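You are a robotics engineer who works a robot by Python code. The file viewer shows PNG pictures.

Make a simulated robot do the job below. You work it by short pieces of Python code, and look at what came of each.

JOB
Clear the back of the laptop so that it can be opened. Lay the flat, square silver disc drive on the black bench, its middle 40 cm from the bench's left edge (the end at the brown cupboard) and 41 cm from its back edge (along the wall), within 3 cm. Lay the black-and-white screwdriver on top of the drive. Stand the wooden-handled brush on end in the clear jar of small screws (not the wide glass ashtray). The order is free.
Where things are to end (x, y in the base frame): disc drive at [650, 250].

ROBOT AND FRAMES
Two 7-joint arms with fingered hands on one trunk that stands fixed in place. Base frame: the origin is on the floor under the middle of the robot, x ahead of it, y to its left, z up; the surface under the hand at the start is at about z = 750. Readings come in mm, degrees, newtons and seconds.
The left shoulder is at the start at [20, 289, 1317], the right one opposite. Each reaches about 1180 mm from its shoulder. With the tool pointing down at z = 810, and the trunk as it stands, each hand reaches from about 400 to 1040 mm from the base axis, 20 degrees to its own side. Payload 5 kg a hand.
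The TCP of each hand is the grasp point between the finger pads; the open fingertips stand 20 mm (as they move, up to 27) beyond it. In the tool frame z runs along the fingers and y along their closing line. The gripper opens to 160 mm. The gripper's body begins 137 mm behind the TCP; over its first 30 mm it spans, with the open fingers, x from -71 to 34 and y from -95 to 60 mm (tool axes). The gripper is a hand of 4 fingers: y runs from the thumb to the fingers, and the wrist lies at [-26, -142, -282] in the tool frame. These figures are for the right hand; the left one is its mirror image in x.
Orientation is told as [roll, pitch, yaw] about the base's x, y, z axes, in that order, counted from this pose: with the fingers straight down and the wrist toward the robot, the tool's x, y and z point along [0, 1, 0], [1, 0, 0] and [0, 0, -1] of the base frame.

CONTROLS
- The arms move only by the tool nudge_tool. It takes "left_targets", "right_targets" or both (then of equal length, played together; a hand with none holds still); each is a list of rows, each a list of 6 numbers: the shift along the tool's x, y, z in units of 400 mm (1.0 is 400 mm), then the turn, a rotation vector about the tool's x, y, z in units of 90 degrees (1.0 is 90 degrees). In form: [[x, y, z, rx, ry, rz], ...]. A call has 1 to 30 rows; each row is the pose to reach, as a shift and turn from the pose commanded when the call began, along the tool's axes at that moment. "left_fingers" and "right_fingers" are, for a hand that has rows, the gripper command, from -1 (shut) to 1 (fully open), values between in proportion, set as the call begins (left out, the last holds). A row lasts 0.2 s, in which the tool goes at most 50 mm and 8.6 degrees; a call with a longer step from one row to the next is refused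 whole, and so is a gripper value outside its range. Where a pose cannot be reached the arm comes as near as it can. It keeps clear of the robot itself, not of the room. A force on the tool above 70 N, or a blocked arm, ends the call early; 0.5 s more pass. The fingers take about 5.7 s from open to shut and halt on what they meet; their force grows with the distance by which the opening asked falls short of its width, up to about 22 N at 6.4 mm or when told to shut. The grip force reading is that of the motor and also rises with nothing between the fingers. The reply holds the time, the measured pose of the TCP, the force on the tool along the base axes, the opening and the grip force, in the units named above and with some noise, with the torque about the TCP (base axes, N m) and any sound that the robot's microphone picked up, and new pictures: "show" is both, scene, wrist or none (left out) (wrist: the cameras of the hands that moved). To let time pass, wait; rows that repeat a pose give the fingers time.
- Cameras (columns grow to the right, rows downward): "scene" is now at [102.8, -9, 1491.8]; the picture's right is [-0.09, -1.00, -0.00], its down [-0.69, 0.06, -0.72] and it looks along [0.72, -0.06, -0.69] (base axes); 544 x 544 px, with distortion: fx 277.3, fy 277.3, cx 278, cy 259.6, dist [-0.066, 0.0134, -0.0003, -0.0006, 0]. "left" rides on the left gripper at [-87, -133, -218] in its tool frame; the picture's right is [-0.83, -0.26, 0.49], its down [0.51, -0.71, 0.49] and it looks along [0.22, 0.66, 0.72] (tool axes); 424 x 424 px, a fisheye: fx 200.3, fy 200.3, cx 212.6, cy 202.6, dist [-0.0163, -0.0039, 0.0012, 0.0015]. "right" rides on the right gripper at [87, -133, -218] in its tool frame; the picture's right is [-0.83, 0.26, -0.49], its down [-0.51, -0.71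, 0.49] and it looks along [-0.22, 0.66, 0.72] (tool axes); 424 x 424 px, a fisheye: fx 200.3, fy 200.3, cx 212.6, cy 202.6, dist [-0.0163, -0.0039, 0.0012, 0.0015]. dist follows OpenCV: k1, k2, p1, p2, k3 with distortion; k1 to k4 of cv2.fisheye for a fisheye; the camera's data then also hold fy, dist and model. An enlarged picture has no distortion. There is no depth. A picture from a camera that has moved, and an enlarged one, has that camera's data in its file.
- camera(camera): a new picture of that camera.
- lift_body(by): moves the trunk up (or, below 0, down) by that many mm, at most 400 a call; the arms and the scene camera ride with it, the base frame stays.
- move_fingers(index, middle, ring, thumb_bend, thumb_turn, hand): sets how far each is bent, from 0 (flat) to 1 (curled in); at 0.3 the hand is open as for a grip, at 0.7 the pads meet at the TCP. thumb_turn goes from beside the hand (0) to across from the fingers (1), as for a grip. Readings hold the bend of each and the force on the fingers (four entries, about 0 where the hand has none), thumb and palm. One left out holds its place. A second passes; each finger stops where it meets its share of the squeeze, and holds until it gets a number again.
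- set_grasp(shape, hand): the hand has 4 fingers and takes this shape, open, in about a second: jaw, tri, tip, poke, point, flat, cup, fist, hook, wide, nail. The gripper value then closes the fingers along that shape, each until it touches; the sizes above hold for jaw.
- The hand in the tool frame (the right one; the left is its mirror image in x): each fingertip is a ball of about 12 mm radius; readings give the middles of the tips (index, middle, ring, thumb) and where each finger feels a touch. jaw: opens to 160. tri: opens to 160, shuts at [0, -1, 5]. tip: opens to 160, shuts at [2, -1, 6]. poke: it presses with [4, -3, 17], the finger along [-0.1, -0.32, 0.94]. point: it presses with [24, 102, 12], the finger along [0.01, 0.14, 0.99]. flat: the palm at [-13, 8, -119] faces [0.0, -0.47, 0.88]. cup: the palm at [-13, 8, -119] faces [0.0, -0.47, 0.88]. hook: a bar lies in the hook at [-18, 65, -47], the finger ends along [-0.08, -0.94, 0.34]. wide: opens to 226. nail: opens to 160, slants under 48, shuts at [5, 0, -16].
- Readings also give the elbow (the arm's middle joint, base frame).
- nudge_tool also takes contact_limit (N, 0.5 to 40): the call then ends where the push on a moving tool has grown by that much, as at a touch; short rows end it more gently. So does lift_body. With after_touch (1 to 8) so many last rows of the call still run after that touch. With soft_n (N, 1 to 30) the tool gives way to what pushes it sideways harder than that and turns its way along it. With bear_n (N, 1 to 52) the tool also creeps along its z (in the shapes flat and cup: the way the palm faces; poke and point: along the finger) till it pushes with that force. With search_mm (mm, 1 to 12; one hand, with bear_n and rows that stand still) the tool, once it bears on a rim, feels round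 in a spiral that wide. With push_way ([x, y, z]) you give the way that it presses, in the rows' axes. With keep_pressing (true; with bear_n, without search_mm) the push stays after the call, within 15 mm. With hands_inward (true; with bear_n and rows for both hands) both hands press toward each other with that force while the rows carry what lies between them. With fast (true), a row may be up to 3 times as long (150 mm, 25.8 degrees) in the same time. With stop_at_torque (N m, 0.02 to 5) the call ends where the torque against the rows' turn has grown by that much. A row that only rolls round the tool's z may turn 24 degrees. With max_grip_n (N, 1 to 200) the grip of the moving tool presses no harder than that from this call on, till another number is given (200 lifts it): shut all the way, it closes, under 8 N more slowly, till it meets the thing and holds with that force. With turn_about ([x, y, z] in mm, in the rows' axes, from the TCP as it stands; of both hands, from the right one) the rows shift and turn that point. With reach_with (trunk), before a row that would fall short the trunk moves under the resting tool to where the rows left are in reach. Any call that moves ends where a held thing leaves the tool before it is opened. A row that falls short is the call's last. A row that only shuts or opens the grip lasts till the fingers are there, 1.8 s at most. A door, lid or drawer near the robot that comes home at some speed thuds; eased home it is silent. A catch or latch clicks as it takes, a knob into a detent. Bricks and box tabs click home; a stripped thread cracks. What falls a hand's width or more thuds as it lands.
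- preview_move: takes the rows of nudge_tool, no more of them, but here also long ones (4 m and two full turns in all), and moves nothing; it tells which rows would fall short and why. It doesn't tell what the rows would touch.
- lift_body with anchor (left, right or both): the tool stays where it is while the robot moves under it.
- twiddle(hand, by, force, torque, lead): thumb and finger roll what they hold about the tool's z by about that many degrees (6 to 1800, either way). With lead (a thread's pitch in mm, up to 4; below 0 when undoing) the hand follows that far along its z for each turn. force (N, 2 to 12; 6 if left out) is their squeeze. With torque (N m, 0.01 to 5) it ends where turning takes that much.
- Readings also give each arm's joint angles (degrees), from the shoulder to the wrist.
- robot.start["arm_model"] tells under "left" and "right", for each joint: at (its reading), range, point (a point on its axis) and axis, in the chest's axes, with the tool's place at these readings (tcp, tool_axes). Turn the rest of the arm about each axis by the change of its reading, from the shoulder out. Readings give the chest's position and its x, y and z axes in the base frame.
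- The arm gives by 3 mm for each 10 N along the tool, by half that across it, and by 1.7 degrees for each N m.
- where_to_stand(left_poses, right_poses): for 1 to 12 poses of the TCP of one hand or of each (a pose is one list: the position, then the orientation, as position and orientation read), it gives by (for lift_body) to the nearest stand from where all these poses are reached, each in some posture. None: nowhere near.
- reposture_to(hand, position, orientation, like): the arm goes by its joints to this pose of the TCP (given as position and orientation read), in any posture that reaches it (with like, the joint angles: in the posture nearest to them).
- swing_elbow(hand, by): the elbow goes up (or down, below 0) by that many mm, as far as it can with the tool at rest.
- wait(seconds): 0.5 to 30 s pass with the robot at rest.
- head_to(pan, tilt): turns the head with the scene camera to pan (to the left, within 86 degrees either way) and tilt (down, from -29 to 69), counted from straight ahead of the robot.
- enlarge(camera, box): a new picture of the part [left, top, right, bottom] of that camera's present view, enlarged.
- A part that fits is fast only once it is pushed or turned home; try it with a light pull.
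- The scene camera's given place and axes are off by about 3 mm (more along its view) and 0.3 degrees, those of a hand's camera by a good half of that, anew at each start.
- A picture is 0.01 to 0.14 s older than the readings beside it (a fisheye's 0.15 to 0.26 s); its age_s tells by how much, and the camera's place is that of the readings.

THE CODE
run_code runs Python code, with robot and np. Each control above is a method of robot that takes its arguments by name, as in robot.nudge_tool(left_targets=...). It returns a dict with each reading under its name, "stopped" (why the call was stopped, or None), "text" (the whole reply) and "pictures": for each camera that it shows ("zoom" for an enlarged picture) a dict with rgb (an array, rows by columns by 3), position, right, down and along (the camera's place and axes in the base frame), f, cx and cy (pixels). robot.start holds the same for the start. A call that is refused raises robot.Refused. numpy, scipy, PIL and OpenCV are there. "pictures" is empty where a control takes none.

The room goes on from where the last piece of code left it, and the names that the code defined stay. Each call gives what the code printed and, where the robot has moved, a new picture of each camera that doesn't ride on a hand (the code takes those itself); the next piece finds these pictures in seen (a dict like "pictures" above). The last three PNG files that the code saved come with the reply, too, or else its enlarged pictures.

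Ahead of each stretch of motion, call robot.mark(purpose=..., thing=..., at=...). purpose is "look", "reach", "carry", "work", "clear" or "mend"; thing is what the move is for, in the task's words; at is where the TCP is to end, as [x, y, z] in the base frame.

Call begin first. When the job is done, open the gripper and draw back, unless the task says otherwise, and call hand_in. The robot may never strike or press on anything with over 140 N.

Request:
begin()

```text
The code runs in /workdir/runs/start0.
t: 0.0
left_position: [709.5, 224.9, 1022.1]
left_orientation: [0.2, 0.1, 0.0]
left_contact_force: [-0.5, -1.1, -0.7]
left_moment: [0.02, 0.0, 0.02]
left_grip_width: 159.6
left_finger_force: 0.1
left_shape: jaw
left_bend: [0.3, 0.3, 0.3, 0.3, 0.97]
left_finger forces: [0.0, 0.0, 0.1, 0.0, 0.0, 0.0]
left_fingertips: [[-10.8, 90.9, 4.5], [18.8, 91.9, 5.7], [47.8, 92.6, 0.0], [-0.4, -92.9, 2.7]]
left_joint angles: [142.1, -3.7, 1.9, 111.8, 7.0, 7.1, -2.9]
left_elbow: [322.9, 257.9, 1646.9]
right_position: [568.7, -395.2, 1047.0]
right_orientation: [0.0, 0.2, -0.1]
right_contact_force: [0.3, 1.0, -0.3]
right_moment: [0.03, 0.0, 0.02]
right_grip_width: 159.7
right_finger_force: 0.1
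right_shape: jaw
right_bend: [0.3, 0.3, 0.3, 0.3, 0.97]
right_finger forces: [0.1, 0.0, 0.1, 0.1, 0.1, 0.0]
right_fingertips: [[11.3, 90.6, 5.8], [-19.2, 92.5, 6.5], [-47.3, 92.8, 0.3], [0.9, -93.3, 3.1]]
right_joint angles: [156.9, 15.5, -12.7, 131.4, -15.3, 13.4, -4.8]
right_elbow: [217.5, -414.4, 1698.2]
trunk travel left (down, up): [-318.0, 372.0]
chest position: [8.8, -1.1, 1314.5]
chest axes: [[1.0, -0.0002, -0.0069], [0.0002, 1.0, 0.0013], [0.0069, -0.0013, 1.0]]
head pan, tilt: [-4.9, 43.2]
at 0 s; pictures: scene
```

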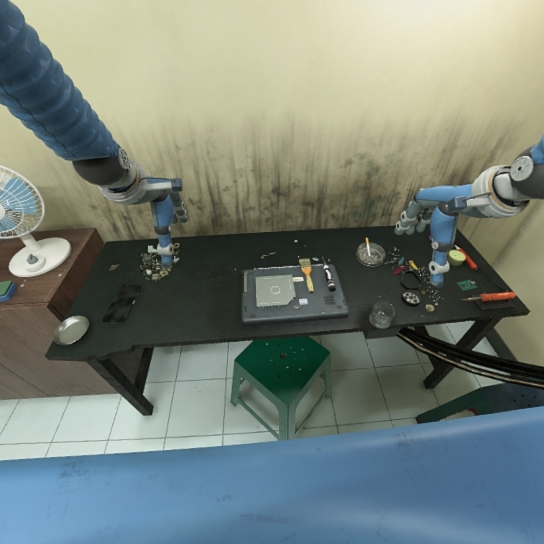

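```python
import numpy as np, cv2
from PIL import Image
print(robot.start.keys())
print(robot.start['pictures'].keys())
p=robot.start['pictures']['scene']
print({k:v for k,v in p.items() if k!='rgb'})
print(robot.start['arm_model'])
Z={}
for n,b in dict(lap=[230,225,360,355],right=[345,225,475,355],left=[90,220,230,360]).items():
    r=robot.enlarge(camera='scene',box=b)
    Z[n]=r['pictures']['zoom']
    print({k:v for k,v in Z[n].items() if k!='rgb'},Z[n]['rgb'].shape)
    Image.fromarray(Z[n]['rgb']).save(n+'.png')
```

```text
dict_keys(['stopped', 'text', 't', 'left_position', 'left_orientation', 'left_contact_force', 'left_moment', 'left_grip_width', 'left_finger_force', 'left_shape', 'left_bend', 'left_finger forces', 'left_fingertips', 'left_joint angles', 'left_elbow', 'right_position', 'right_orientation', 'right_contact_force', 'right_moment', 'right_grip_width', 'right_finger_force', 'right_shape', 'right_bend', 'right_finger forces', 'right_fingertips', 'right_joint angles', 'right_elbow', 'trunk travel left (down, up)', 'chest position', 'chest axes', 'head pan, tilt', 'pictures', 'arm_model'])
dict_keys(['scene', 'right', 'left'])
{'position': array([ 102.8,   -9. , 1491.8]), 'right': array([-8.500e-02, -9.964e-01, -7.000e-04]), 'down': array([-0.6868,  0.0591, -0.7245]), 'along': array([ 0.7219, -0.0611, -0.6893]), 'f': 277.3, 'cx': 278.0, 'cy': 259.6, 'fy': 277.3, 'dist': array([-0.066 ,  0.0134, -0.0003, -0.0006,  0.    ]), 'model': 'radial', 'age_s': 0.042}
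{'left': {'at': [142.14, -3.69, 1.89, 111.77, 6.98, 7.05, -2.88], 'range': [[-66.0, 170.0], [-23.0, 147.0], [-147.0, 147.0], [2.0, 144.0], [-164.0, 164.0], [-115.0, 115.0], [-172.0, 172.0]], 'point': [[10.9, 209.9, 0.7], [10.9, 290.7, 0.6], [92.3, 282.2, 106.9], [309.8, 261.2, 333.8], [406.9, 257.8, 237.8], [550.1, 255.6, -3.6], [583.8, 255.5, -47.1]], 'axis': [[0.0, -1.0, 0.0013], [-0.7937, 0.0008, 0.6083], [-0.607, 0.0633, -0.7922], [0.0652, 0.9974, 0.0298], [-0.5103, 0.0077, 0.86], [0.0395, -0.9987, 0.0324], [-0.6119, 0.0014, 0.7909]], 'slides': [False, False, False, False, False, False, False], 'tcp': [696.1, 228.7, -283.6], 'tool_axes': [[0.0003, 1.0, -0.0016], [0.9999, -0.0003, 0.0127], [0.0127, -0.0016, -0.9999]]}, 'right': {'at': [156.88, 15.53, -12.67, 131.36, -15.25, 13.41, -4.75], 'range': [[-66.0, 170.0], [-23.0, 147.0], [-147.0, 147.0], [2.0, 144.0], [-164.0, 164.0], [-115.0, 115.0], [-172.0, 172.0]], 'point': [[10.9, -206.6, 1.3], [10.9, -287.4, 1.4], [60.8, -323.2, 120.6], [207.7, -414.0, 384.0], [292.0, -423.5, 277.0], [407.8, -418.7, 21.3], [441.4, -418.8, -22.2]], 'axis': [[0.0, -1.0, 0.0013], [0.9224, -0.0005, -0.3863], [0.3722, -0.2666, 0.889], [0.3032, 0.9402, 0.155], [0.4125, 0.0172, -0.9108], [-0.0665, -0.9966, -0.0489], [0.612, -0.002, -0.7908]], 'slides': [False, False, False, False, False, False, False], 'tcp': [553.8, -392.9, -258.8], 'tool_axes': [[0.001, 1.0, -0.0018], [0.9999, -0.001, 0.0128], [0.0128, -0.0018, -0.9999]]}}
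{'position': array([ 102.8,   -9. , 1491.8]), 'right': array([-8.500e-02, -9.964e-01, -7.000e-04]), 'down': array([-0.6868,  0.0591, -0.7245]), 'along': array([ 0.7219, -0.0611, -0.6893]), 'f': 1146.2, 'cx': 200.1, 'cy': 143.8, 'age_s': 0.042} (544, 544, 3)
{'position': array([ 102.8,   -9. , 1491.8]), 'right': array([-8.500e-02, -9.964e-01, -7.000e-04]), 'down': array([-0.6868,  0.0591, -0.7245]), 'along': array([ 0.7219, -0.0611, -0.6893]), 'f': 1093.4, 'cx': -265.5, 'cy': 146.5, 'age_s': 0.042} (544, 544, 3)
{'position': array([ 102.8,   -9. , 1491.8]), 'right': array([-8.500e-02, -9.964e-01, -7.000e-04]), 'down': array([-0.6868,  0.0591, -0.7245]), 'along': array([ 0.7219, -0.0611, -0.6893]), 'f': 1027.5, 'cx': 722.1, 'cy': 154.3, 'age_s': 0.042} (544, 544, 3)
at 0 s; pictures: lap.png, right.png, left.png
```

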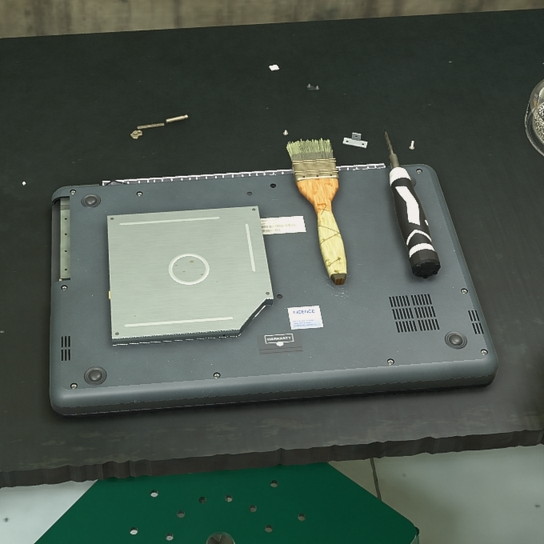

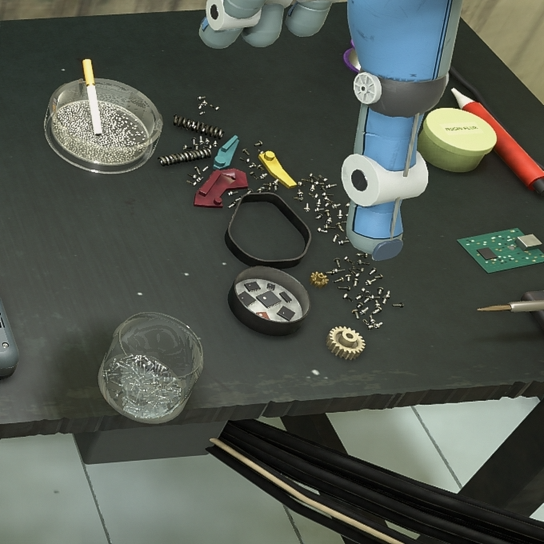

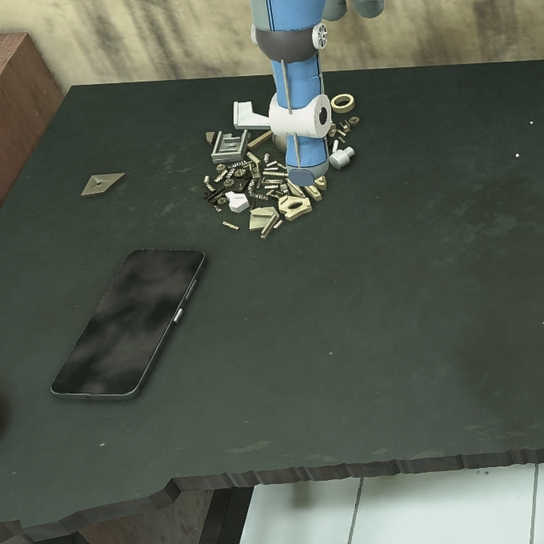

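```python
S0=robot.start['pictures']
for n in ['left','right']:
    p=S0[n]
    print({k:v for k,v in p.items() if k!='rgb'})
    Image.fromarray(p['rgb']).resize((848,848),Image.LANCZOS).save(n+'_w.png')
```

```text
{'position': array([ 577.5,  139.6, 1241.2]), 'right': array([-0.2614, -0.8332, -0.4872]), 'down': array([-0.7088,  0.5084, -0.4892]), 'along': array([ 0.6553,  0.2175, -0.7234]), 'f': 200.3, 'cx': 212.6, 'cy': 202.6, 'fy': 200.3, 'dist': array([-0.0163, -0.0039,  0.0012,  0.0015]), 'model': 'fisheye', 'age_s': 0.186}
{'position': array([ 436.4, -308.8, 1266.7]), 'right': array([ 0.2582, -0.835 ,  0.4858]), 'down': array([-0.7107, -0.5049, -0.4898]), 'along': array([ 0.6544, -0.2188, -0.7239]), 'f': 200.3, 'cx': 212.6, 'cy': 202.6, 'fy': 200.3, 'dist': array([-0.0163, -0.0039,  0.0012,  0.0015]), 'model': 'fisheye', 'age_s': 0.262}
at 0 s; pictures: left_w.png, right_w.png
```

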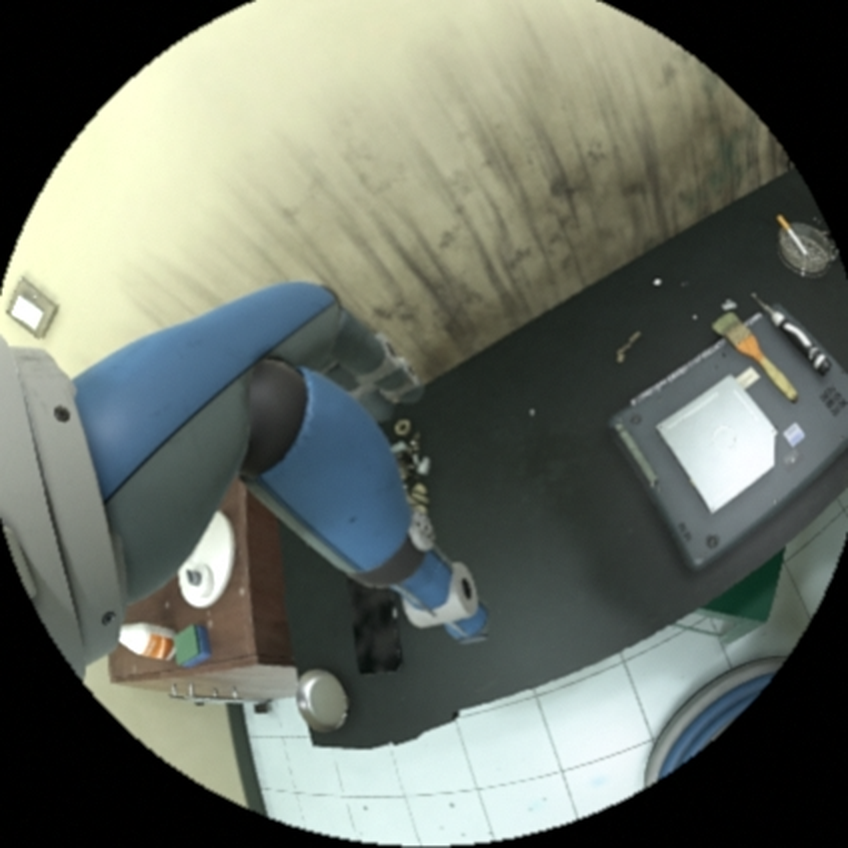

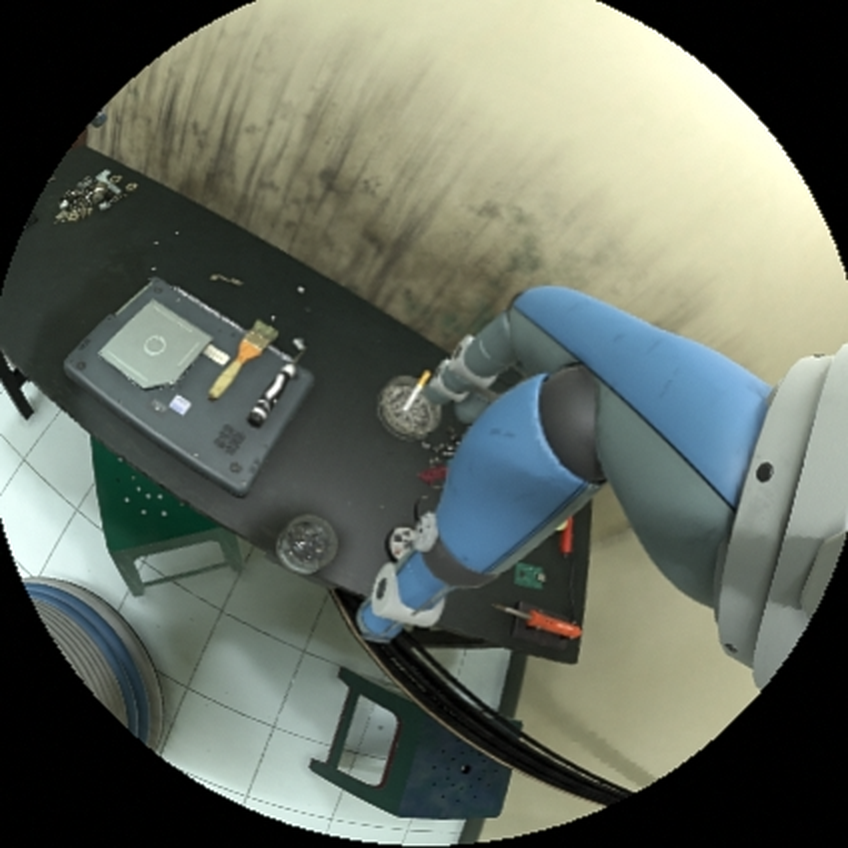

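```python
def zoom(cam,box,name=None,scale=1):
    r=robot.enlarge(camera=cam,box=[int(b) for b in box])
    p=r['pictures']['zoom']
    if name:
        Z[name]=p
        im=Image.fromarray(p['rgb'])
        if scale!=1: im=im.resize((im.width*scale,im.height*scale),Image.LANCZOS)
        im.save(name+'.png')
    return p
def ray(p,u,v):
    if 'dist' in p and p.get('model')=='fisheye':
        K=np.array([[p['f'],0,p['cx']],[0,p['fy'],p['cy']],[0,0,1]])
        x,y=cv2.fisheye.undistortPoints(np.array([[[u,v]]],float),K,np.array(p['dist'],float))[0,0]
    elif 'dist' in p:
        K=np.array([[p['f'],0,p['cx']],[0,p['fy'],p['cy']],[0,0,1]])
        x,y=cv2.undistortPoints(np.array([[[u,v]]],float),K,np.array(p['dist'],float))[0,0]
    else:
        x=(u-p['cx'])/p['f'];y=(v-p['cy'])/p['f']
    d=np.array(p['along'])+x*np.array(p['right'])+y*np.array(p['down'])
    return np.array(p['position'],float),d/np.linalg.norm(d)
def onz(p,u,v,z):
    o,d=ray(p,u,v);return o+d*(z-o[2])/d[2]
def tri(*obs):
    A=np.zeros((3,3));b=np.zeros(3);rs=[]
    for p,u,v in obs:
        o,d=ray(p,u,v);M=np.eye(3)-np.outer(d,d);A+=M;b+=M@o;rs.append((o,M))
    X=np.linalg.solve(A,b)
    return X.round(1),[round(float(np.linalg.norm(M@(X-o))),1) for o,M in rs]
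def proj(p,X):
    X=np.array(X,float)-p['position']
    c=np.array([X@p['right'],X@p['down'],X@p['along']])
    if 'dist' in p:
        K=np.array([[p['f'],0,p['cx']],[0,p['fy'],p['cy']],[0,0,1]])
        if p.get('model')=='fisheye':
            return cv2.fisheye.projectPoints(c.reshape(1,1,3),np.zeros(3),np.zeros(3),K,np.array(p['dist'],float))[0][0,0]
        return cv2.projectPoints(c.reshape(1,1,3),np.zeros(3),np.zeros(3),K,np.array(p['dist'],float))[0][0,0]
    return np.array([p['cx']+p['f']*c[0]/c[2],p['cy']+p['f']*c[1]/c[2]])
p=zoom('right',[30,125,165,260],'rl',2);print({k:v for k,v in p.items() if k!='rgb'},p['rgb'].shape)
p=zoom('left',[295,135,424,264],'ll',2);print({k:v for k,v in p.items() if k!='rgb'})
p=zoom('right',[118,237,188,307],'rj',2)
```

```text
{'position': array([ 436.4, -308.8, 1266.7]), 'right': array([ 0.2582, -0.835 ,  0.4858]), 'down': array([-0.7107, -0.5049, -0.4898]), 'along': array([ 0.6544, -0.2188, -0.7239]), 'f': 348.4, 'cx': 508.4, 'cy': 243.4, 'age_s': 0.262} (424, 424, 3)
{'position': array([ 577.5,  139.6, 1241.2]), 'right': array([-0.2614, -0.8332, -0.4872]), 'down': array([-0.7088,  0.5084, -0.4892]), 'along': array([ 0.6553,  0.2175, -0.7234]), 'f': 98.9, 'cx': 211.8, 'cy': 211.8, 'age_s': 0.186}
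at 0 s; pictures: rl.png, ll.png, rj.png
```

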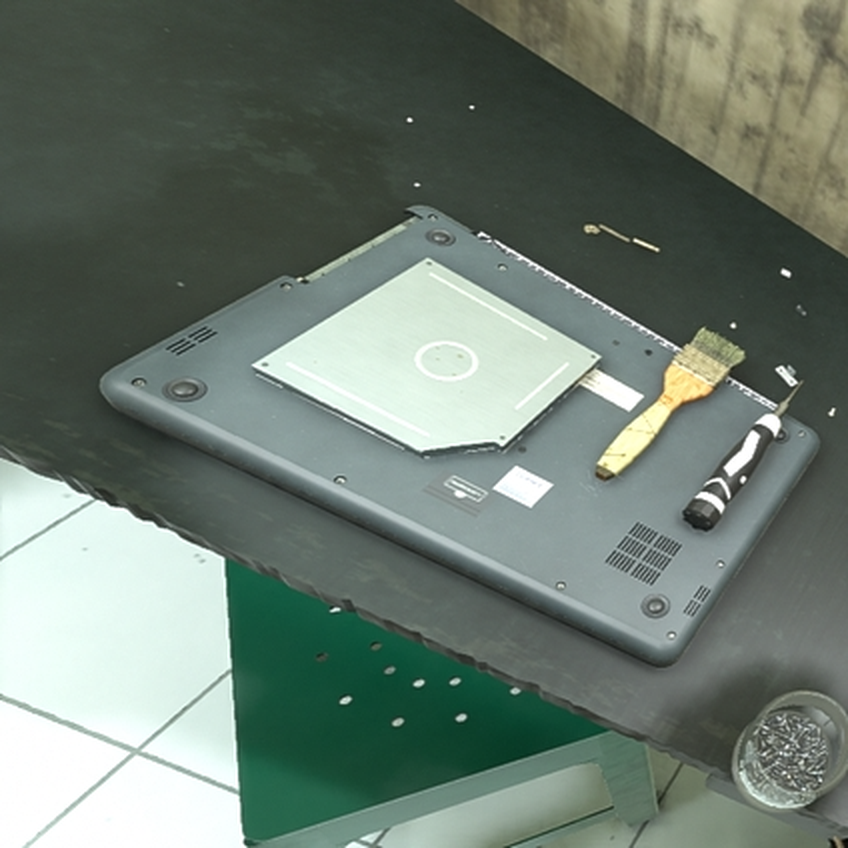

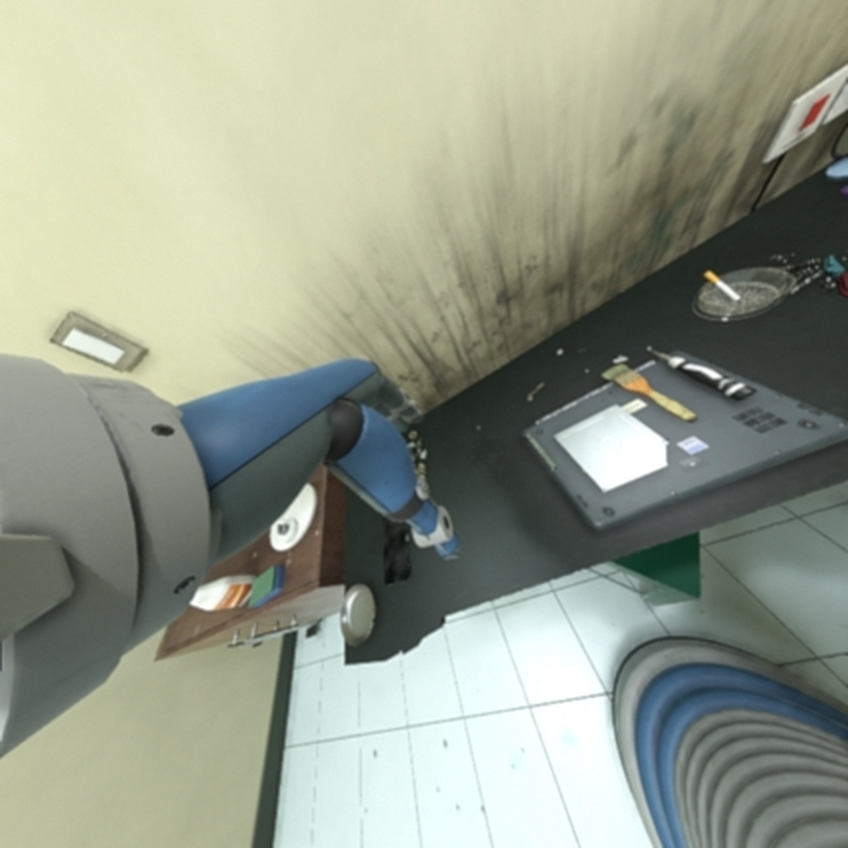

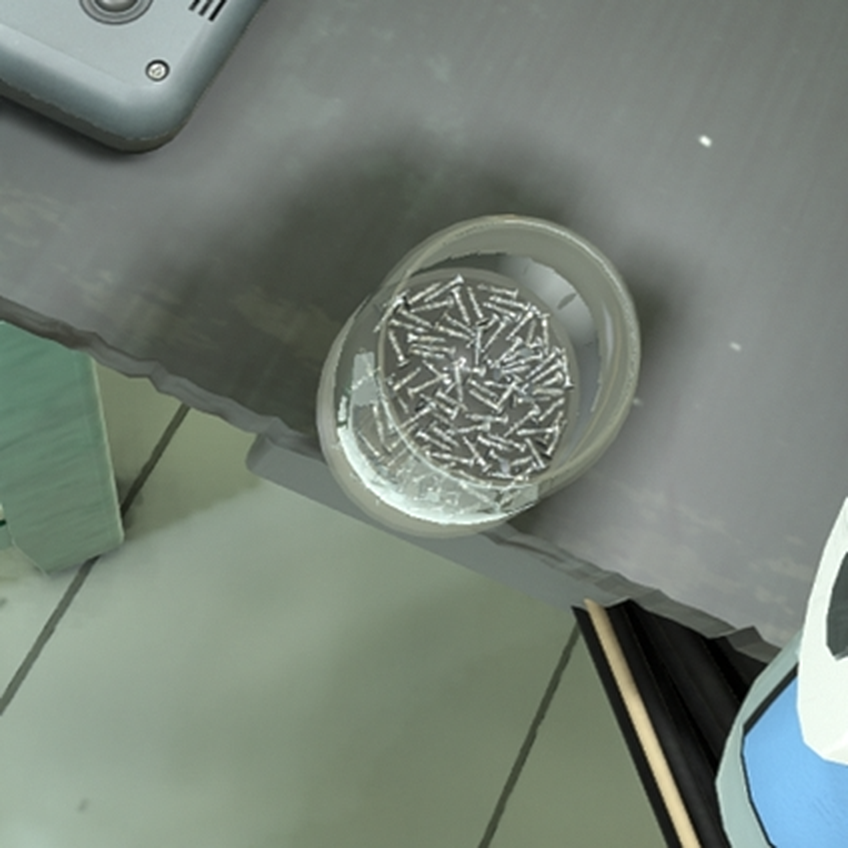

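```python
zoom('scene',[245,255,305,315],'sd',2)
zoom('scene',[288,245,348,305],'st',2)
zoom('scene',[357,290,407,340],'sj',2)
```

```text
at 0 s; pictures: sd.png, st.png, sj.png
```

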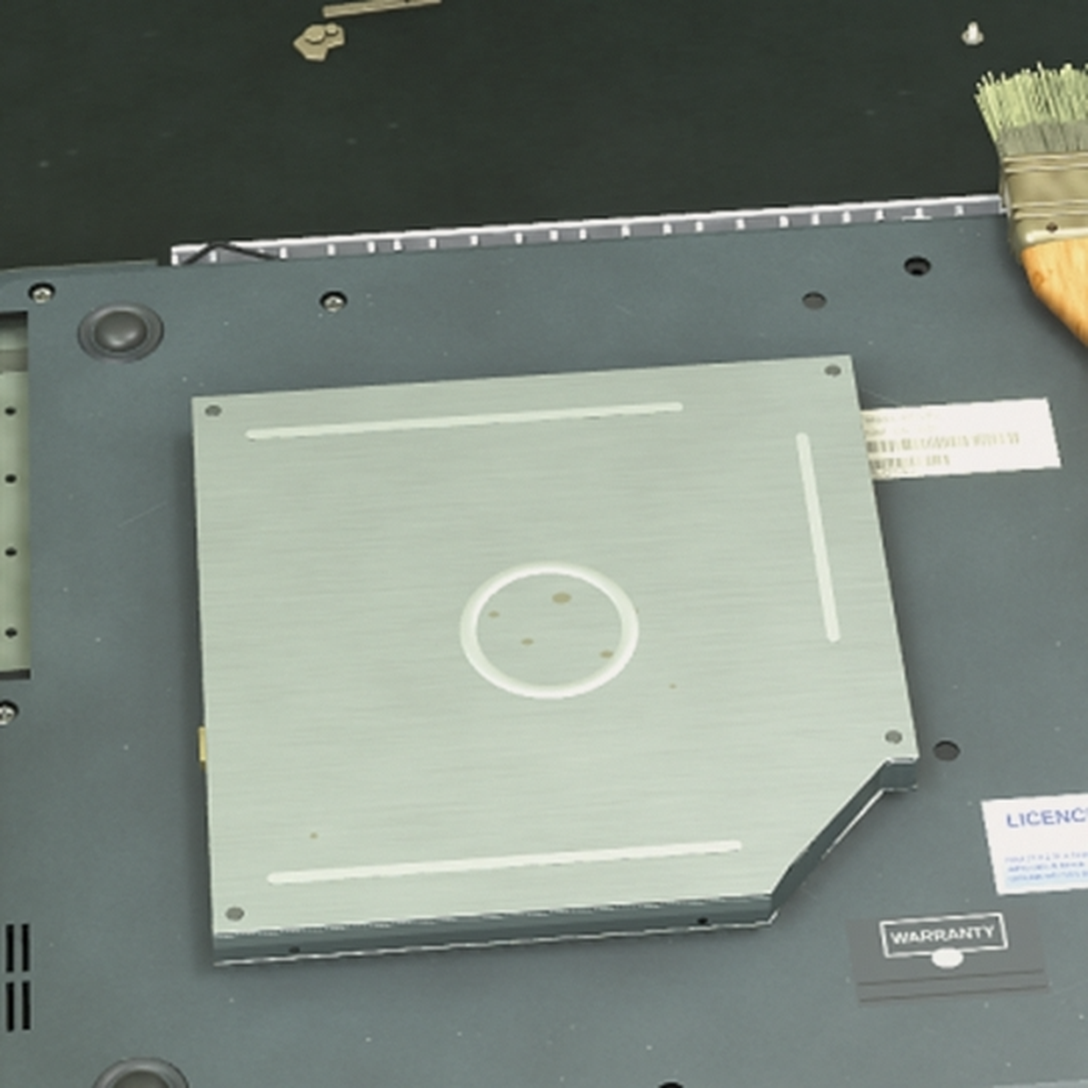

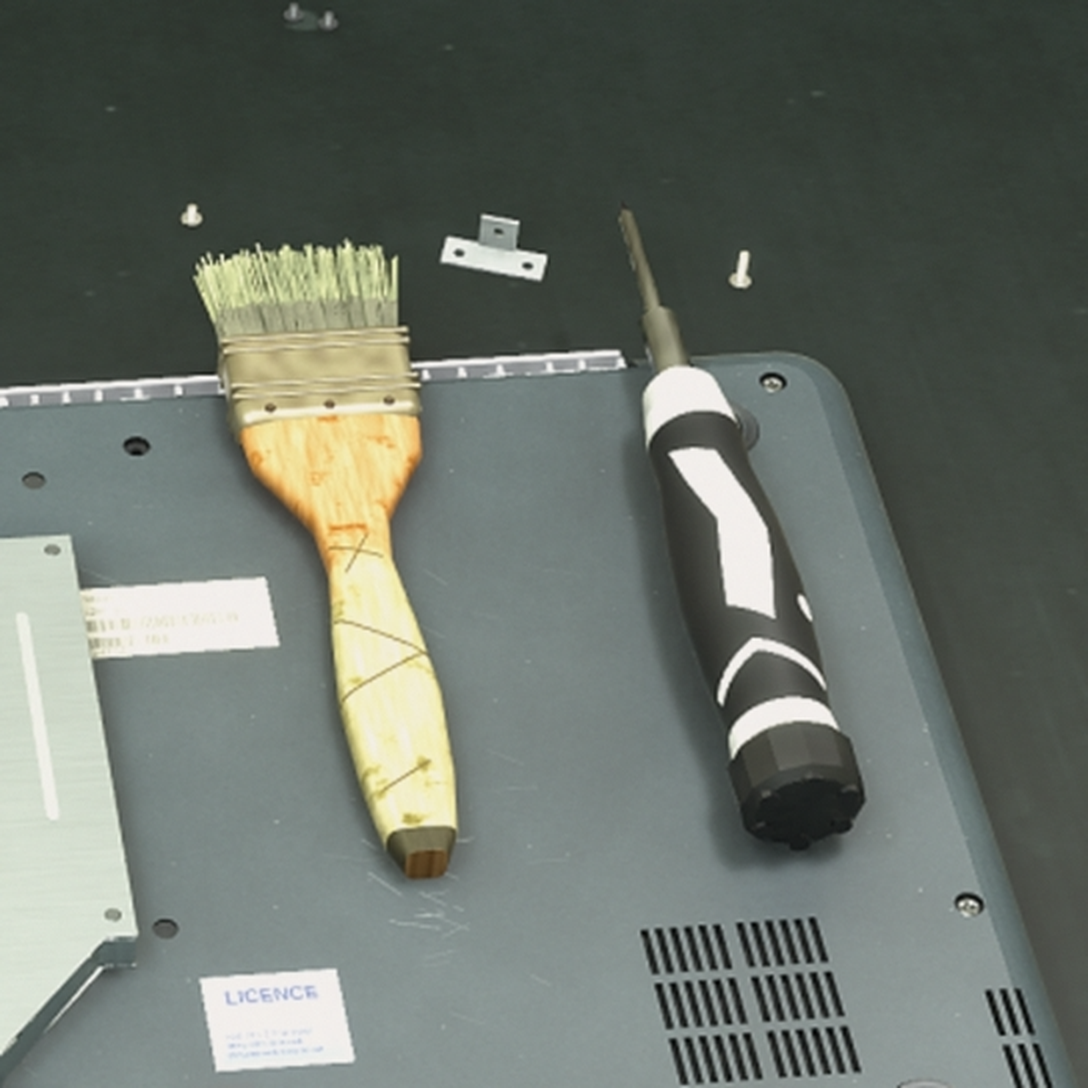

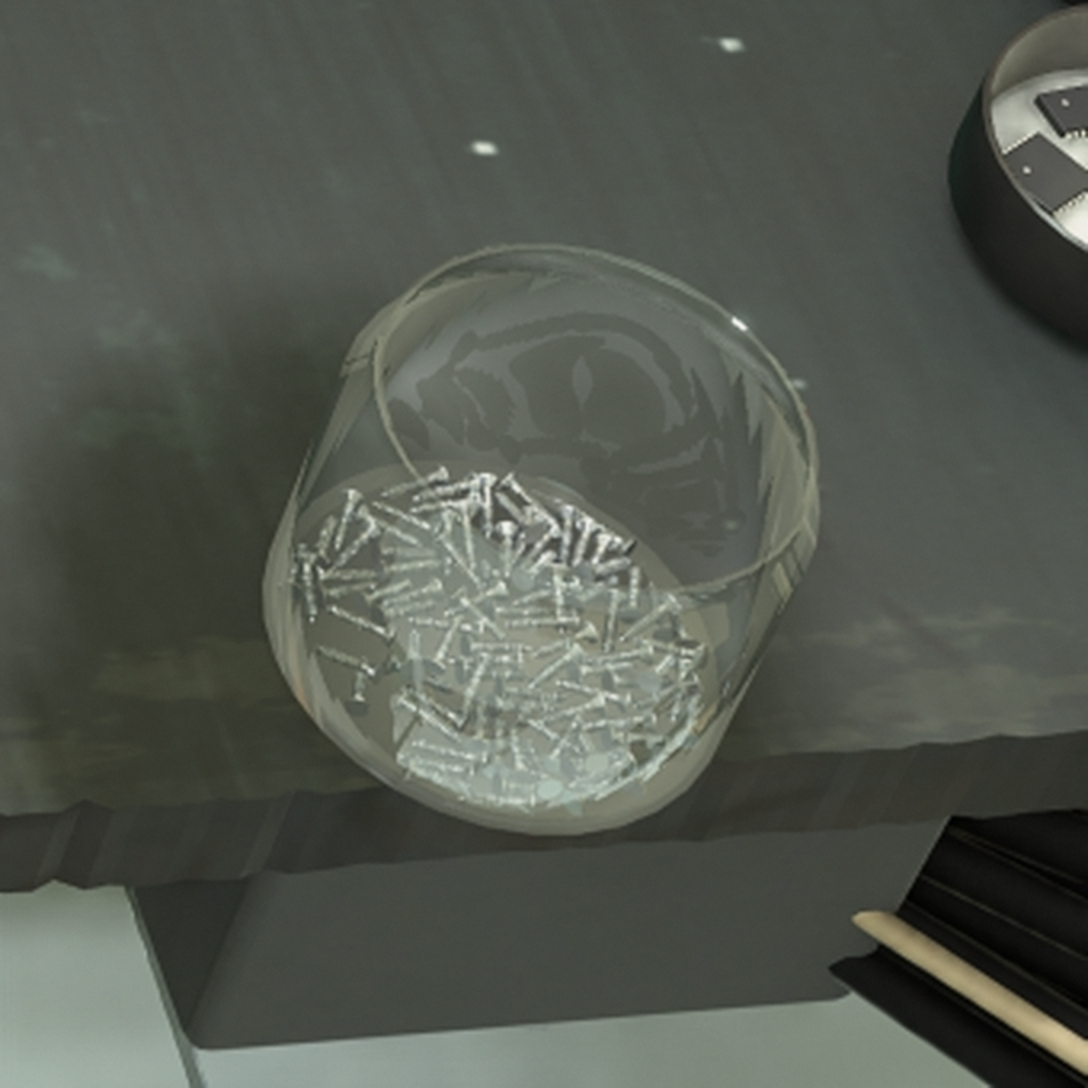

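```python
zoom('left',[320,180,400,262],'ld',2)
zoom('right',[95,150,165,220],'rt',2)
zoom('right',[42,138,112,208],'rd',2)
```

```text
at 0 s; pictures: ld.png, rt.png, rd.png
```

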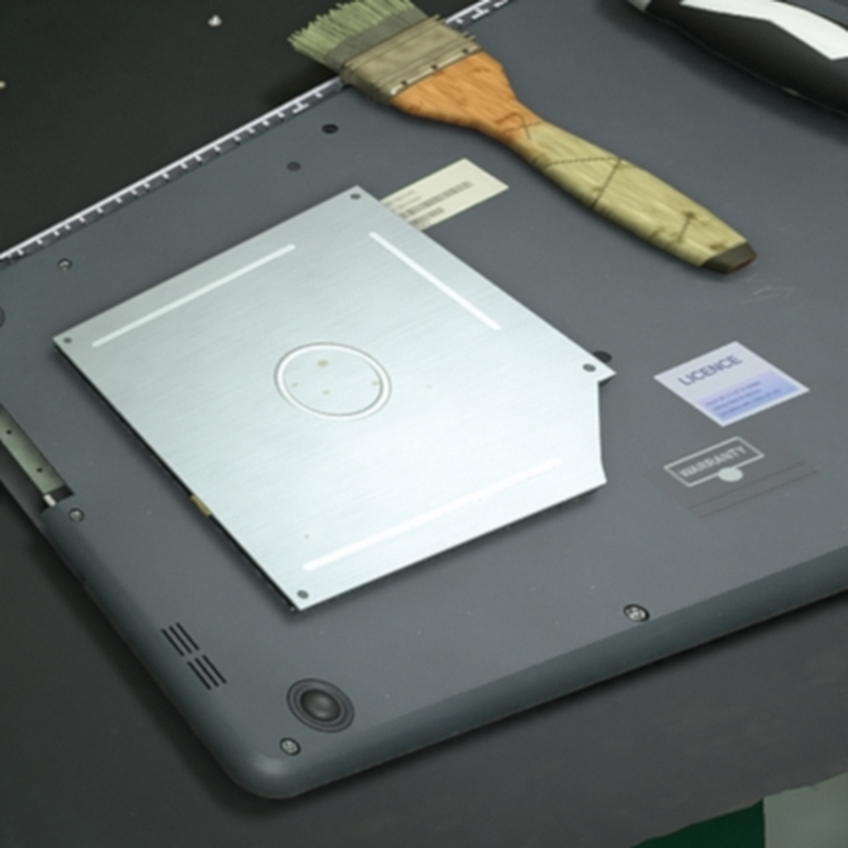

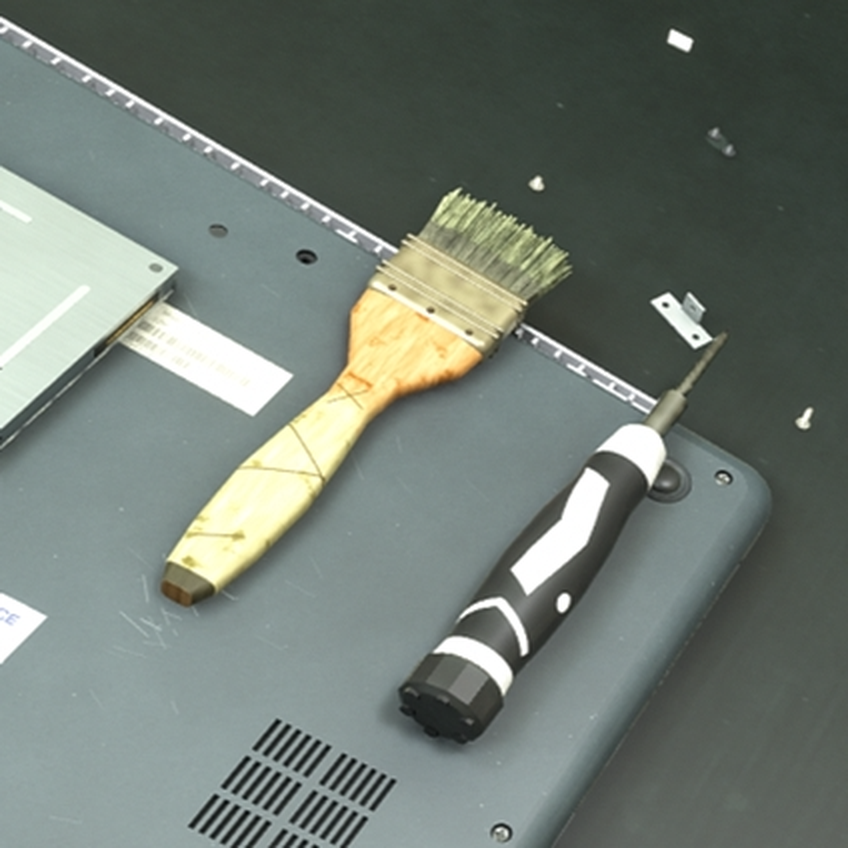

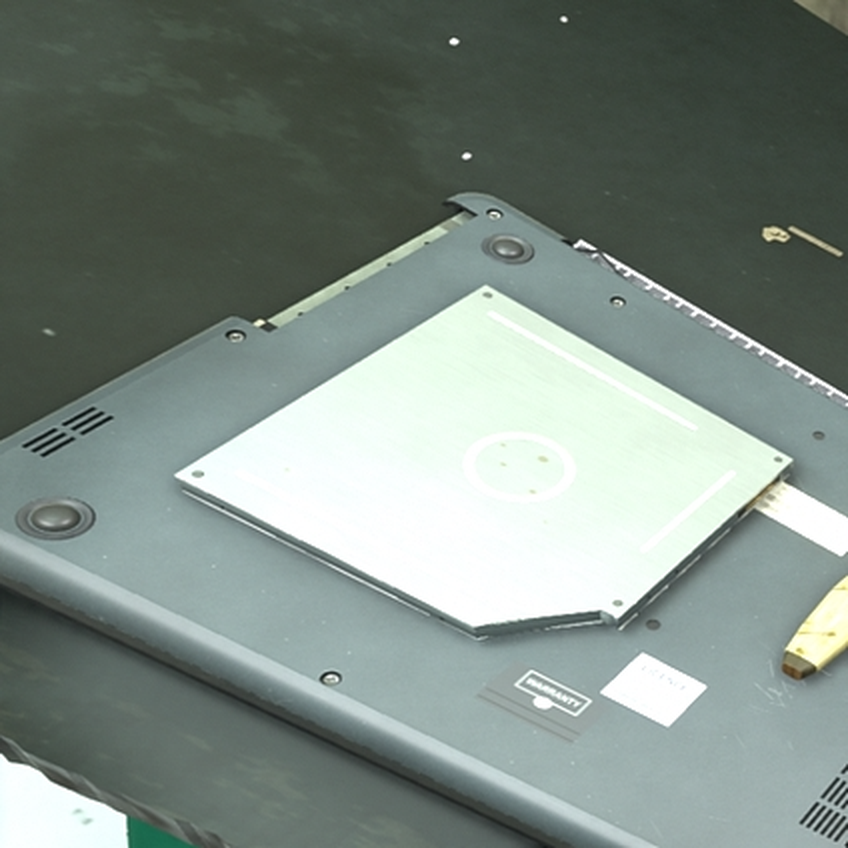

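```python
def o2(n,u,v): return (Z[n],(u+.5)/2-.5,(v+.5)/2-.5)
T={
'hole_FL':[('sd',213,411),('ld',67,341),('rd',487,294)],
'hole_FR':[('sd',833,371),('ld',356,196),('rd',778,460)],
'hole_NL':[('sd',235,913),('ld',303,595),('rd',198,474)],
'hole_NR':[('sd',893,737),('ld',589,368),('rd',617,603)],
'c_FL':[('sd',192,398),('ld',53,339),('rd',486,285)],
'c_FR':[('sd',850,355),('ld',358,185),('rd',793,459)],
'c_NL':[('sd',214,934),('ld',300,610),('rd',175,475)],
'c_NR1':[('sd',917,756),('ld',615,374),('rd',618,616)],
'c_NR2':[('sd',770,894),('ld',606,483),('rd',473,627)],
'lap_hole1':[('sd',814,300),('ld',294,166),('rd',819,435)],
'lap_hole2':[('sd',917,266),('ld',330,129),('rt',306,257)],
'lap_hole3':[('sd',946,750),('ld',602,357),('rd',653,625)],
'label_c':[('sd',1047,399),('ld',466,158),('rt',293,376)],
'lic_c':[('sd',983,801),('ld',655,377),('rd',642,653)],
'br_rivL':[('st',270,408),('ld',404,83),('rt',392,288)],
'br_rivM':[('st',330,404),('ld',435,68),('rt',431,310)],
'br_rivR':[('st',389,400),('ld',465,53),('rt',470,332)],
'br_end':[('st',427,863),('ld',741,265),('rt',176,594)],
'br_knot':[('st',424,764),('ld',691,214),('rt',238,535)],
'br_x':[('st',428,654),('ld',622,160),('rt',325,477)],
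'sd_tip':[('st',624,206),('rt',725,332)],
'sd_end':[('st',805,812),('rt',436,714)],
'sd_w1':[('st',669,450),('rt',587,467)],
'sd_w2':[('st',775,617),('rt',529,595)],
'sd_w3':[('st',727,603),('rt',511,570)],
'sd_v':[('st',757,640),('rt',497,598)],
'brk1':[('st',459,253),('rt',665,304)],
'brk2':[('st',528,265),('rt',695,336)],
'dot1':[('sj',483,148),('rj',705,141)],
'dot2':[('sj',798,384),('rj',735,346)],
}
P={}
for k,v in T.items():
    X,e=tri(*[o2(*a) for a in v]);P[k]=X;print(k,X,e)
```

```text
hole_FL [761.3   9.8 785.4] [2.2, 0.3, 2.4]
hole_FR [ 760.6 -110.4  786. ] [2.0, 0.6, 1.9]
hole_NL [641.4   9.7 785.2] [1.8, 0.6, 2.3]
hole_NR [ 669.8 -110.1  785.9] [1.7, 0.6, 2.1]
c_FL [765.3  13.5 785. ] [2.1, 0.5, 2.2]
c_FR [ 764.3 -114.2  786.3] [2.1, 0.7, 2.1]
c_NL [637.7  13.6 784.6] [1.8, 0.6, 2.4]
c_NR1 [ 665.2 -113.7  785.9] [1.7, 0.8, 2.4]
c_NR2 [637.1 -84.  785.5] [1.6, 0.6, 2.1]
lap_hole1 [ 788.6 -110.3  777. ] [2.1, 0.6, 2.1]
lap_hole2 [ 796.1 -131.9  776.8] [1.9, 0.6, 1.9]
lap_hole3 [ 673.2 -120.8  776.7] [1.6, 0.7, 2.0]
label_c [ 757.8 -152.4  777.2] [2.0, 0.7, 1.9]
lic_c [ 661.  -125.6  776.9] [1.7, 0.7, 2.2]
br_rivL [ 794.1 -158.1  787.4] [1.9, 0.7, 1.8]
br_rivM [ 793.9 -170.1  787.6] [1.7, 0.7, 2.0]
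br_rivR [ 794.1 -182.   787.3] [1.6, 0.9, 2.2]
br_end [ 680.7 -170.   781.2] [1.4, 0.7, 1.8]
br_knot [ 700.8 -172.7  785.9] [1.8, 0.8, 2.0]
br_x [ 729.  -178.5  784.4] [1.7, 1.1, 2.5]
sd_tip [ 847.  -239.4  785.9] [1.1, 1.1]
sd_end [ 683.4 -239.4  785.2] [1.5, 1.5]
sd_w1 [ 771.5 -232.2  791. ] [1.2, 1.2]
sd_w2 [ 722.1 -241.5  795.6] [1.2, 1.2]
sd_w3 [ 727.  -233.6  794.7] [1.1, 1.1]
sd_v [ 714.8 -235.9  798.1] [1.5, 1.5]
brk1 [ 875.7 -213.1  748.1] [1.6, 1.6]
brk2 [ 870.1 -227.1  748.5] [1.5, 1.5]
dot1 [ 670.4 -408.9  745.5] [0.7, 0.7]
dot2 [ 619.3 -441.   746.5] [0.9, 0.9]
at 0 s; pictures: none, as the robot has not moved
```

```python
from scipy.optimize import least_squares
rimS=[(375,365),(390,320),(440,270),(520,245),(600,250),(680,282),(740,322),(790,380),(815,450),(808,520),(770,565),(700,587),(410,470),(382,415)]
rimR=[(510,214),(450,228),(400,270),(377,340),(390,410),(440,465),(510,486),(580,468),(628,410),(641,345),(622,275),(570,228)]
def fitc(obs,x0):
    def f(q):
        r=[]
        for n,pts in obs:
            for u,v in pts:
                X=onz(*o2(n,u,v),q[2]);r.append(np.hypot(X[0]-q[0],X[1]-q[1])-q[3])
        return r
    s=least_squares(f,x0);return s.x.round(1),np.round(s.fun,1)
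print(fitc([('sj',rimS),('rj',rimR)],[600,-380,810,35]))
botS=[(263,600),(275,665),(330,750),(420,808),(550,835),(640,818),(700,770)]
botR=[(317,410),(330,470),(380,520),(440,537),(500,527),(325,365)]
print(fitc([('sj',botS),('rj',botR)],[600,-380,750,35]))
# bench edges
for uv in [(72,86),(544,60),(0,205)]:
    print(onz(Z['left'],*uv,749).round())
for uv in [(0,38),(544,10),(0,472),(544,429)]:
    print(onz(Z['lap'],*uv,749).round())
print('phone',[onz(Z['left'],*uv,755).round() for uv in [(130,250),(205,251),(135,398),(52,392)]])
print('pile',[onz(Z['left'],*uv,750).round() for uv in [(265,238),(310,210),(325,190),(355,155),(225,225)]])
print('lap',[onz(Z['lap'],*uv,770).round() for uv in [(52,190),(432,166),(497,365),(50,400)]])
print('brush',[onz(*o2('st',*uv),782).round() for uv in [(195,265),(398,255),(300,247),(220,340),(408,328),(238,430),(420,415),(325,550),(392,545),(340,700),(447,700),(352,760),(456,760),(385,840),(457,830)]])
print('sd',[onz(*o2('st',*uv),787).round() for uv in [(645,400),(722,385),(680,590),(800,580),(720,710),(828,690),(728,775),(862,770),(660,310)]])
```

```text
(array([ 575.7, -375.3,  805.6,   31.1]), array([-1. , -1.5, -1.6, -0.9, -0.3, -0.5, -0.1,  0.1,  0.2,  0.9,  1. ,
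       -0.1, -0.7, -0.9,  1.4,  2.1,  2.3,  0.9, -0.4, -1.3, -0.9,  0.4,
        0.1, -0.2,  0.4,  0.8]))
(array([ 575.4, -375.1,  747.5,   33.5]), array([-0.7, -0.4,  0.5,  0.1, -0.2,  0.3,  0.6,  0.4,  0.1, -0.9, -0.8,
        0.2,  0.7]))
[1055.  646.  749.]
[1057.  118.  749.]
[869. 649. 749.]
[1058.  119.  749.]
[1056. -460.  749.]
[550.  99. 749.]
[ 552. -304.  749.]
phone [array([791., 496., 755.]), array([784., 425., 755.]), array([623., 438., 755.]), array([635., 509., 755.])]
pile [array([801., 375., 750.]), array([835., 339., 750.]), array([862., 330., 750.]), array([912., 308., 750.]), array([821., 418., 750.])]
lap [array([811.,  61., 770.]), array([ 812., -277.,  770.]), array([ 597., -277.,  770.]), array([594.,  61., 770.])]
brush [array([ 839., -149.,  782.]), array([ 839., -191.,  782.]), array([ 843., -171.,  782.]), array([ 817., -151.,  782.]), array([ 817., -190.,  782.]), array([ 791., -151.,  782.]), array([ 792., -188.,  782.]), array([ 758., -163.,  782.]), array([ 758., -176.,  782.]), array([ 719., -160.,  782.]), array([ 717., -180.,  782.]), array([ 704., -160.,  782.]), array([ 702., -179.,  782.]), array([ 684., -162.,  782.]), array([ 686., -176.,  782.])]
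sd [array([ 788., -232.,  787.]), array([ 791., -248.,  787.]), array([ 737., -228.,  787.]), array([ 737., -252.,  787.]), array([ 706., -229.,  787.]), array([ 709., -250.,  787.]), array([ 690., -227.,  787.]), array([ 689., -252.,  787.]), array([ 813., -240.,  787.])]
at 0 s; pictures: none, as the robot has not moved
```

```python
from scipy.spatial.transform import Rotation as Rot, Slerp
R0=np.array([[0,1,0],[1,0,0],[0,0,-1.]]).T
def RM(o): return Rot.from_euler('xyz',o,degrees=True).as_matrix()@R0
def ORI(R): return Rot.from_matrix(R@R0.T).as_euler('xyz',degrees=True)
last=robot.start
def pose(h): return np.array(last[h+'_position'],float),RM(last[h+'_orientation'])
def torows(p0,Ra,poses):
    return [list(map(float,np.r_[Ra.T@(np.array(p)-p0)/400,Rot.from_matrix(Ra.T@R).as_rotvec(degrees=True)/90])) for p,R in poses]
def path(p0,Ra,wps,v=40,w=7.5,blend=40,ease=True,n=None):
    # polyline through waypoints, corners rounded, eased ends
    ps=[np.array(p0,float)]+[np.array(p,float) for p,_ in wps];Rs=[Ra]+[R for _,R in wps]
    d=[max(np.linalg.norm(ps[i+1]-ps[i])/v,np.degrees(Rot.from_matrix(Rs[i].T@Rs[i+1]).magnitude())/w,1e-3) for i in range(len(wps))]
    s=np.r_[0,np.cumsum(d)];sl=Slerp(s,Rot.from_matrix(np.array(Rs)));ps=np.array(ps)
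    lin=lambda t:np.array([np.interp(t,s,ps[:,k]) for k in range(3)])
    def at(t):
        for i in range(1,len(s)-1):
            b=min(blend/v,d[i-1]/2,d[i]/2)
            if abs(t-s[i])<b:
                u=(t-s[i]+b)/(2*b)
                return (1-u)**2*lin(s[i]-b)+2*u*(1-u)*ps[i]+u*u*lin(s[i]+b)
        return lin(t)
    if n is None: n=int(np.ceil(s[-1]+(1.8 if ease else 0)))
    wt=np.ones(n)
    if ease and n>=4: wt[[0,-1]]=.35;wt[[1,-2]]=.75
    ts=np.clip(np.cumsum(wt)/wt.sum()*s[-1],0,s[-1])
    return [(at(t),sl(t).as_matrix()) for t in ts]
def rep(h,r=None):
    r=r or last
    print('t',r['t'],'stopped',r['stopped'])
    for k in ['position','orientation','contact_force','moment','grip_width','finger_force','bend','finger forces','fingertips','joint angles','elbow']:
        print(' ',k,r.get(h+'_'+k))
    for k in r:
        if k not in robot.start and k!='pictures': print(' +',k,r[k])
def go(h,wps,fingers=None,v=40,w=7.5,blend=40,ease=True,n=None,hold=0,**kw):
    global last
    p0,Ra=pose(h)
    rows=torows(p0,Ra,path(p0,Ra,wps,v,w,blend,ease,n));rows+= [rows[-1]]*hold
    a={h+'_targets':rows}
    if fingers is not None:a[h+'_fingers']=float(fingers)
    last=robot.nudge_tool(**a,**kw);rep(h);return last
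def prev(h,wps,**k):
    p0,Ra=pose(h)
    r=robot.preview_move(**{h+'_targets':torows(p0,Ra,wps)});print(r['text'])
def tips(h):
    p,R=pose(h);return (p+np.array(last[h+'_fingertips'])@R.T).round(1)
G=lambda mm:mm/80-1
prev('left',[([701,-50,840],RM([0,0,0])),([701,-50,797],RM([0,0,0])),([701,-50,850],RM([0,0,0])),([650,250,850],RM([0,0,0])),([650,250,770],RM([0,0,0])),([650,250,870],RM([0,0,0])),([735,-240,870],RM([0,0,-90])),([735,-240,797],RM([0,0,-90]))])
robot.mark(purpose='reach',thing='disc drive',at=[701,-50,799])
last=robot.set_grasp(shape='tri',hand='left');rep('left')
```

```text
left hand would fall short: row 8 (row 8: joint 2 at its end (1 is at the shoulder); short by 9.0 mm and 0.0 degrees; the last pose is in reach with the trunk moved by -50.0 mm; with reach_with the robot looks for a place from which the rows are in reach)
left fingertips at the last pose, as now bent (base frame): [[724.0, -330.0, 796.0], [754.0, -331.0, 795.0], [783.0, -332.0, 801.0], [735.0, -146.0, 797.0]]
t 0.9 stopped None
  position [710.9, 226.6, 1023.1]
  orientation [0.3, 0.1, 0.0]
  contact_force [0.5, 0.7, 0.5]
  moment [0.02, -0.05, -0.01]
  grip_width 157.9
  finger_force 0.0
  bend [0.31, 0.3, 0.94, 0.3, 0.97]
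  finger forces [0.0, 0.0, 0.0, 0.0, 0.0, 0.1]
  fingertips [[-14.5, 90.6, 4.0], [15.0, 92.6, 7.2], [45.3, -11.6, -83.8], [-0.4, -92.9, 2.7]]
  joint angles [142.2, -3.8, 1.8, 111.8, 7.0, 7.0, -2.8]
  elbow [322.9, 256.8, 1647.5]
at 1 s; pictures: scene
```

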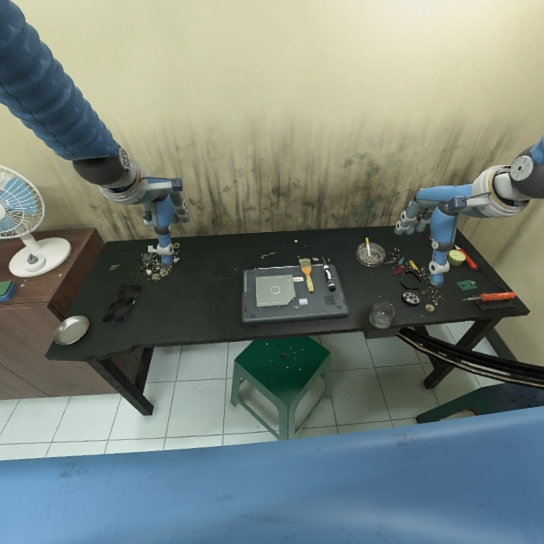

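```python
go('left',[([701,-50,880],RM([0,0,0])),([701,-50,825],RM([0,0,0]))],fingers=G(143),blend=60)
print(tips('left'))
zoom('scene',[225,215,335,325],'a',2)
p=robot.camera(camera='left')['pictures']['left'];Z['lw']=p
Image.fromarray(p['rgb']).resize((848,848),Image.LANCZOS).save('lw.png')
```

```text
t 4.7 stopped None
  position [699.4, -51.1, 826.6]
  orientation [-0.3, -0.1, -0.3]
  contact_force [-0.1, -0.1, 0.6]
  moment [0.01, -0.06, -0.02]
  grip_width 144.3
  finger_force 0.1
  bend [0.34, 0.34, 0.95, 0.34, 0.98]
  finger forces [0.1, 0.0, 0.0, 0.1, 0.0, 0.0]
  fingertips [[-14.8, 83.8, 6.5], [14.8, 82.7, 5.9], [45.8, -11.1, -86.7], [0.0, -85.6, 4.7]]
  joint angles [114.5, -15.0, 25.8, 92.6, 61.2, 32.3, -48.4]
  elbow [424.2, 158.5, 1465.4]
 + left joints allow a turn about the tool's z of [130.0, -90.0]
[[783.1 -66.4 820.3]
 [782.2 -36.8 820.8]
 [688.4  -4.8 913. ]
 [613.8 -50.7 821.8]]
at 5 s; pictures: scene, a.png, lw.png
```

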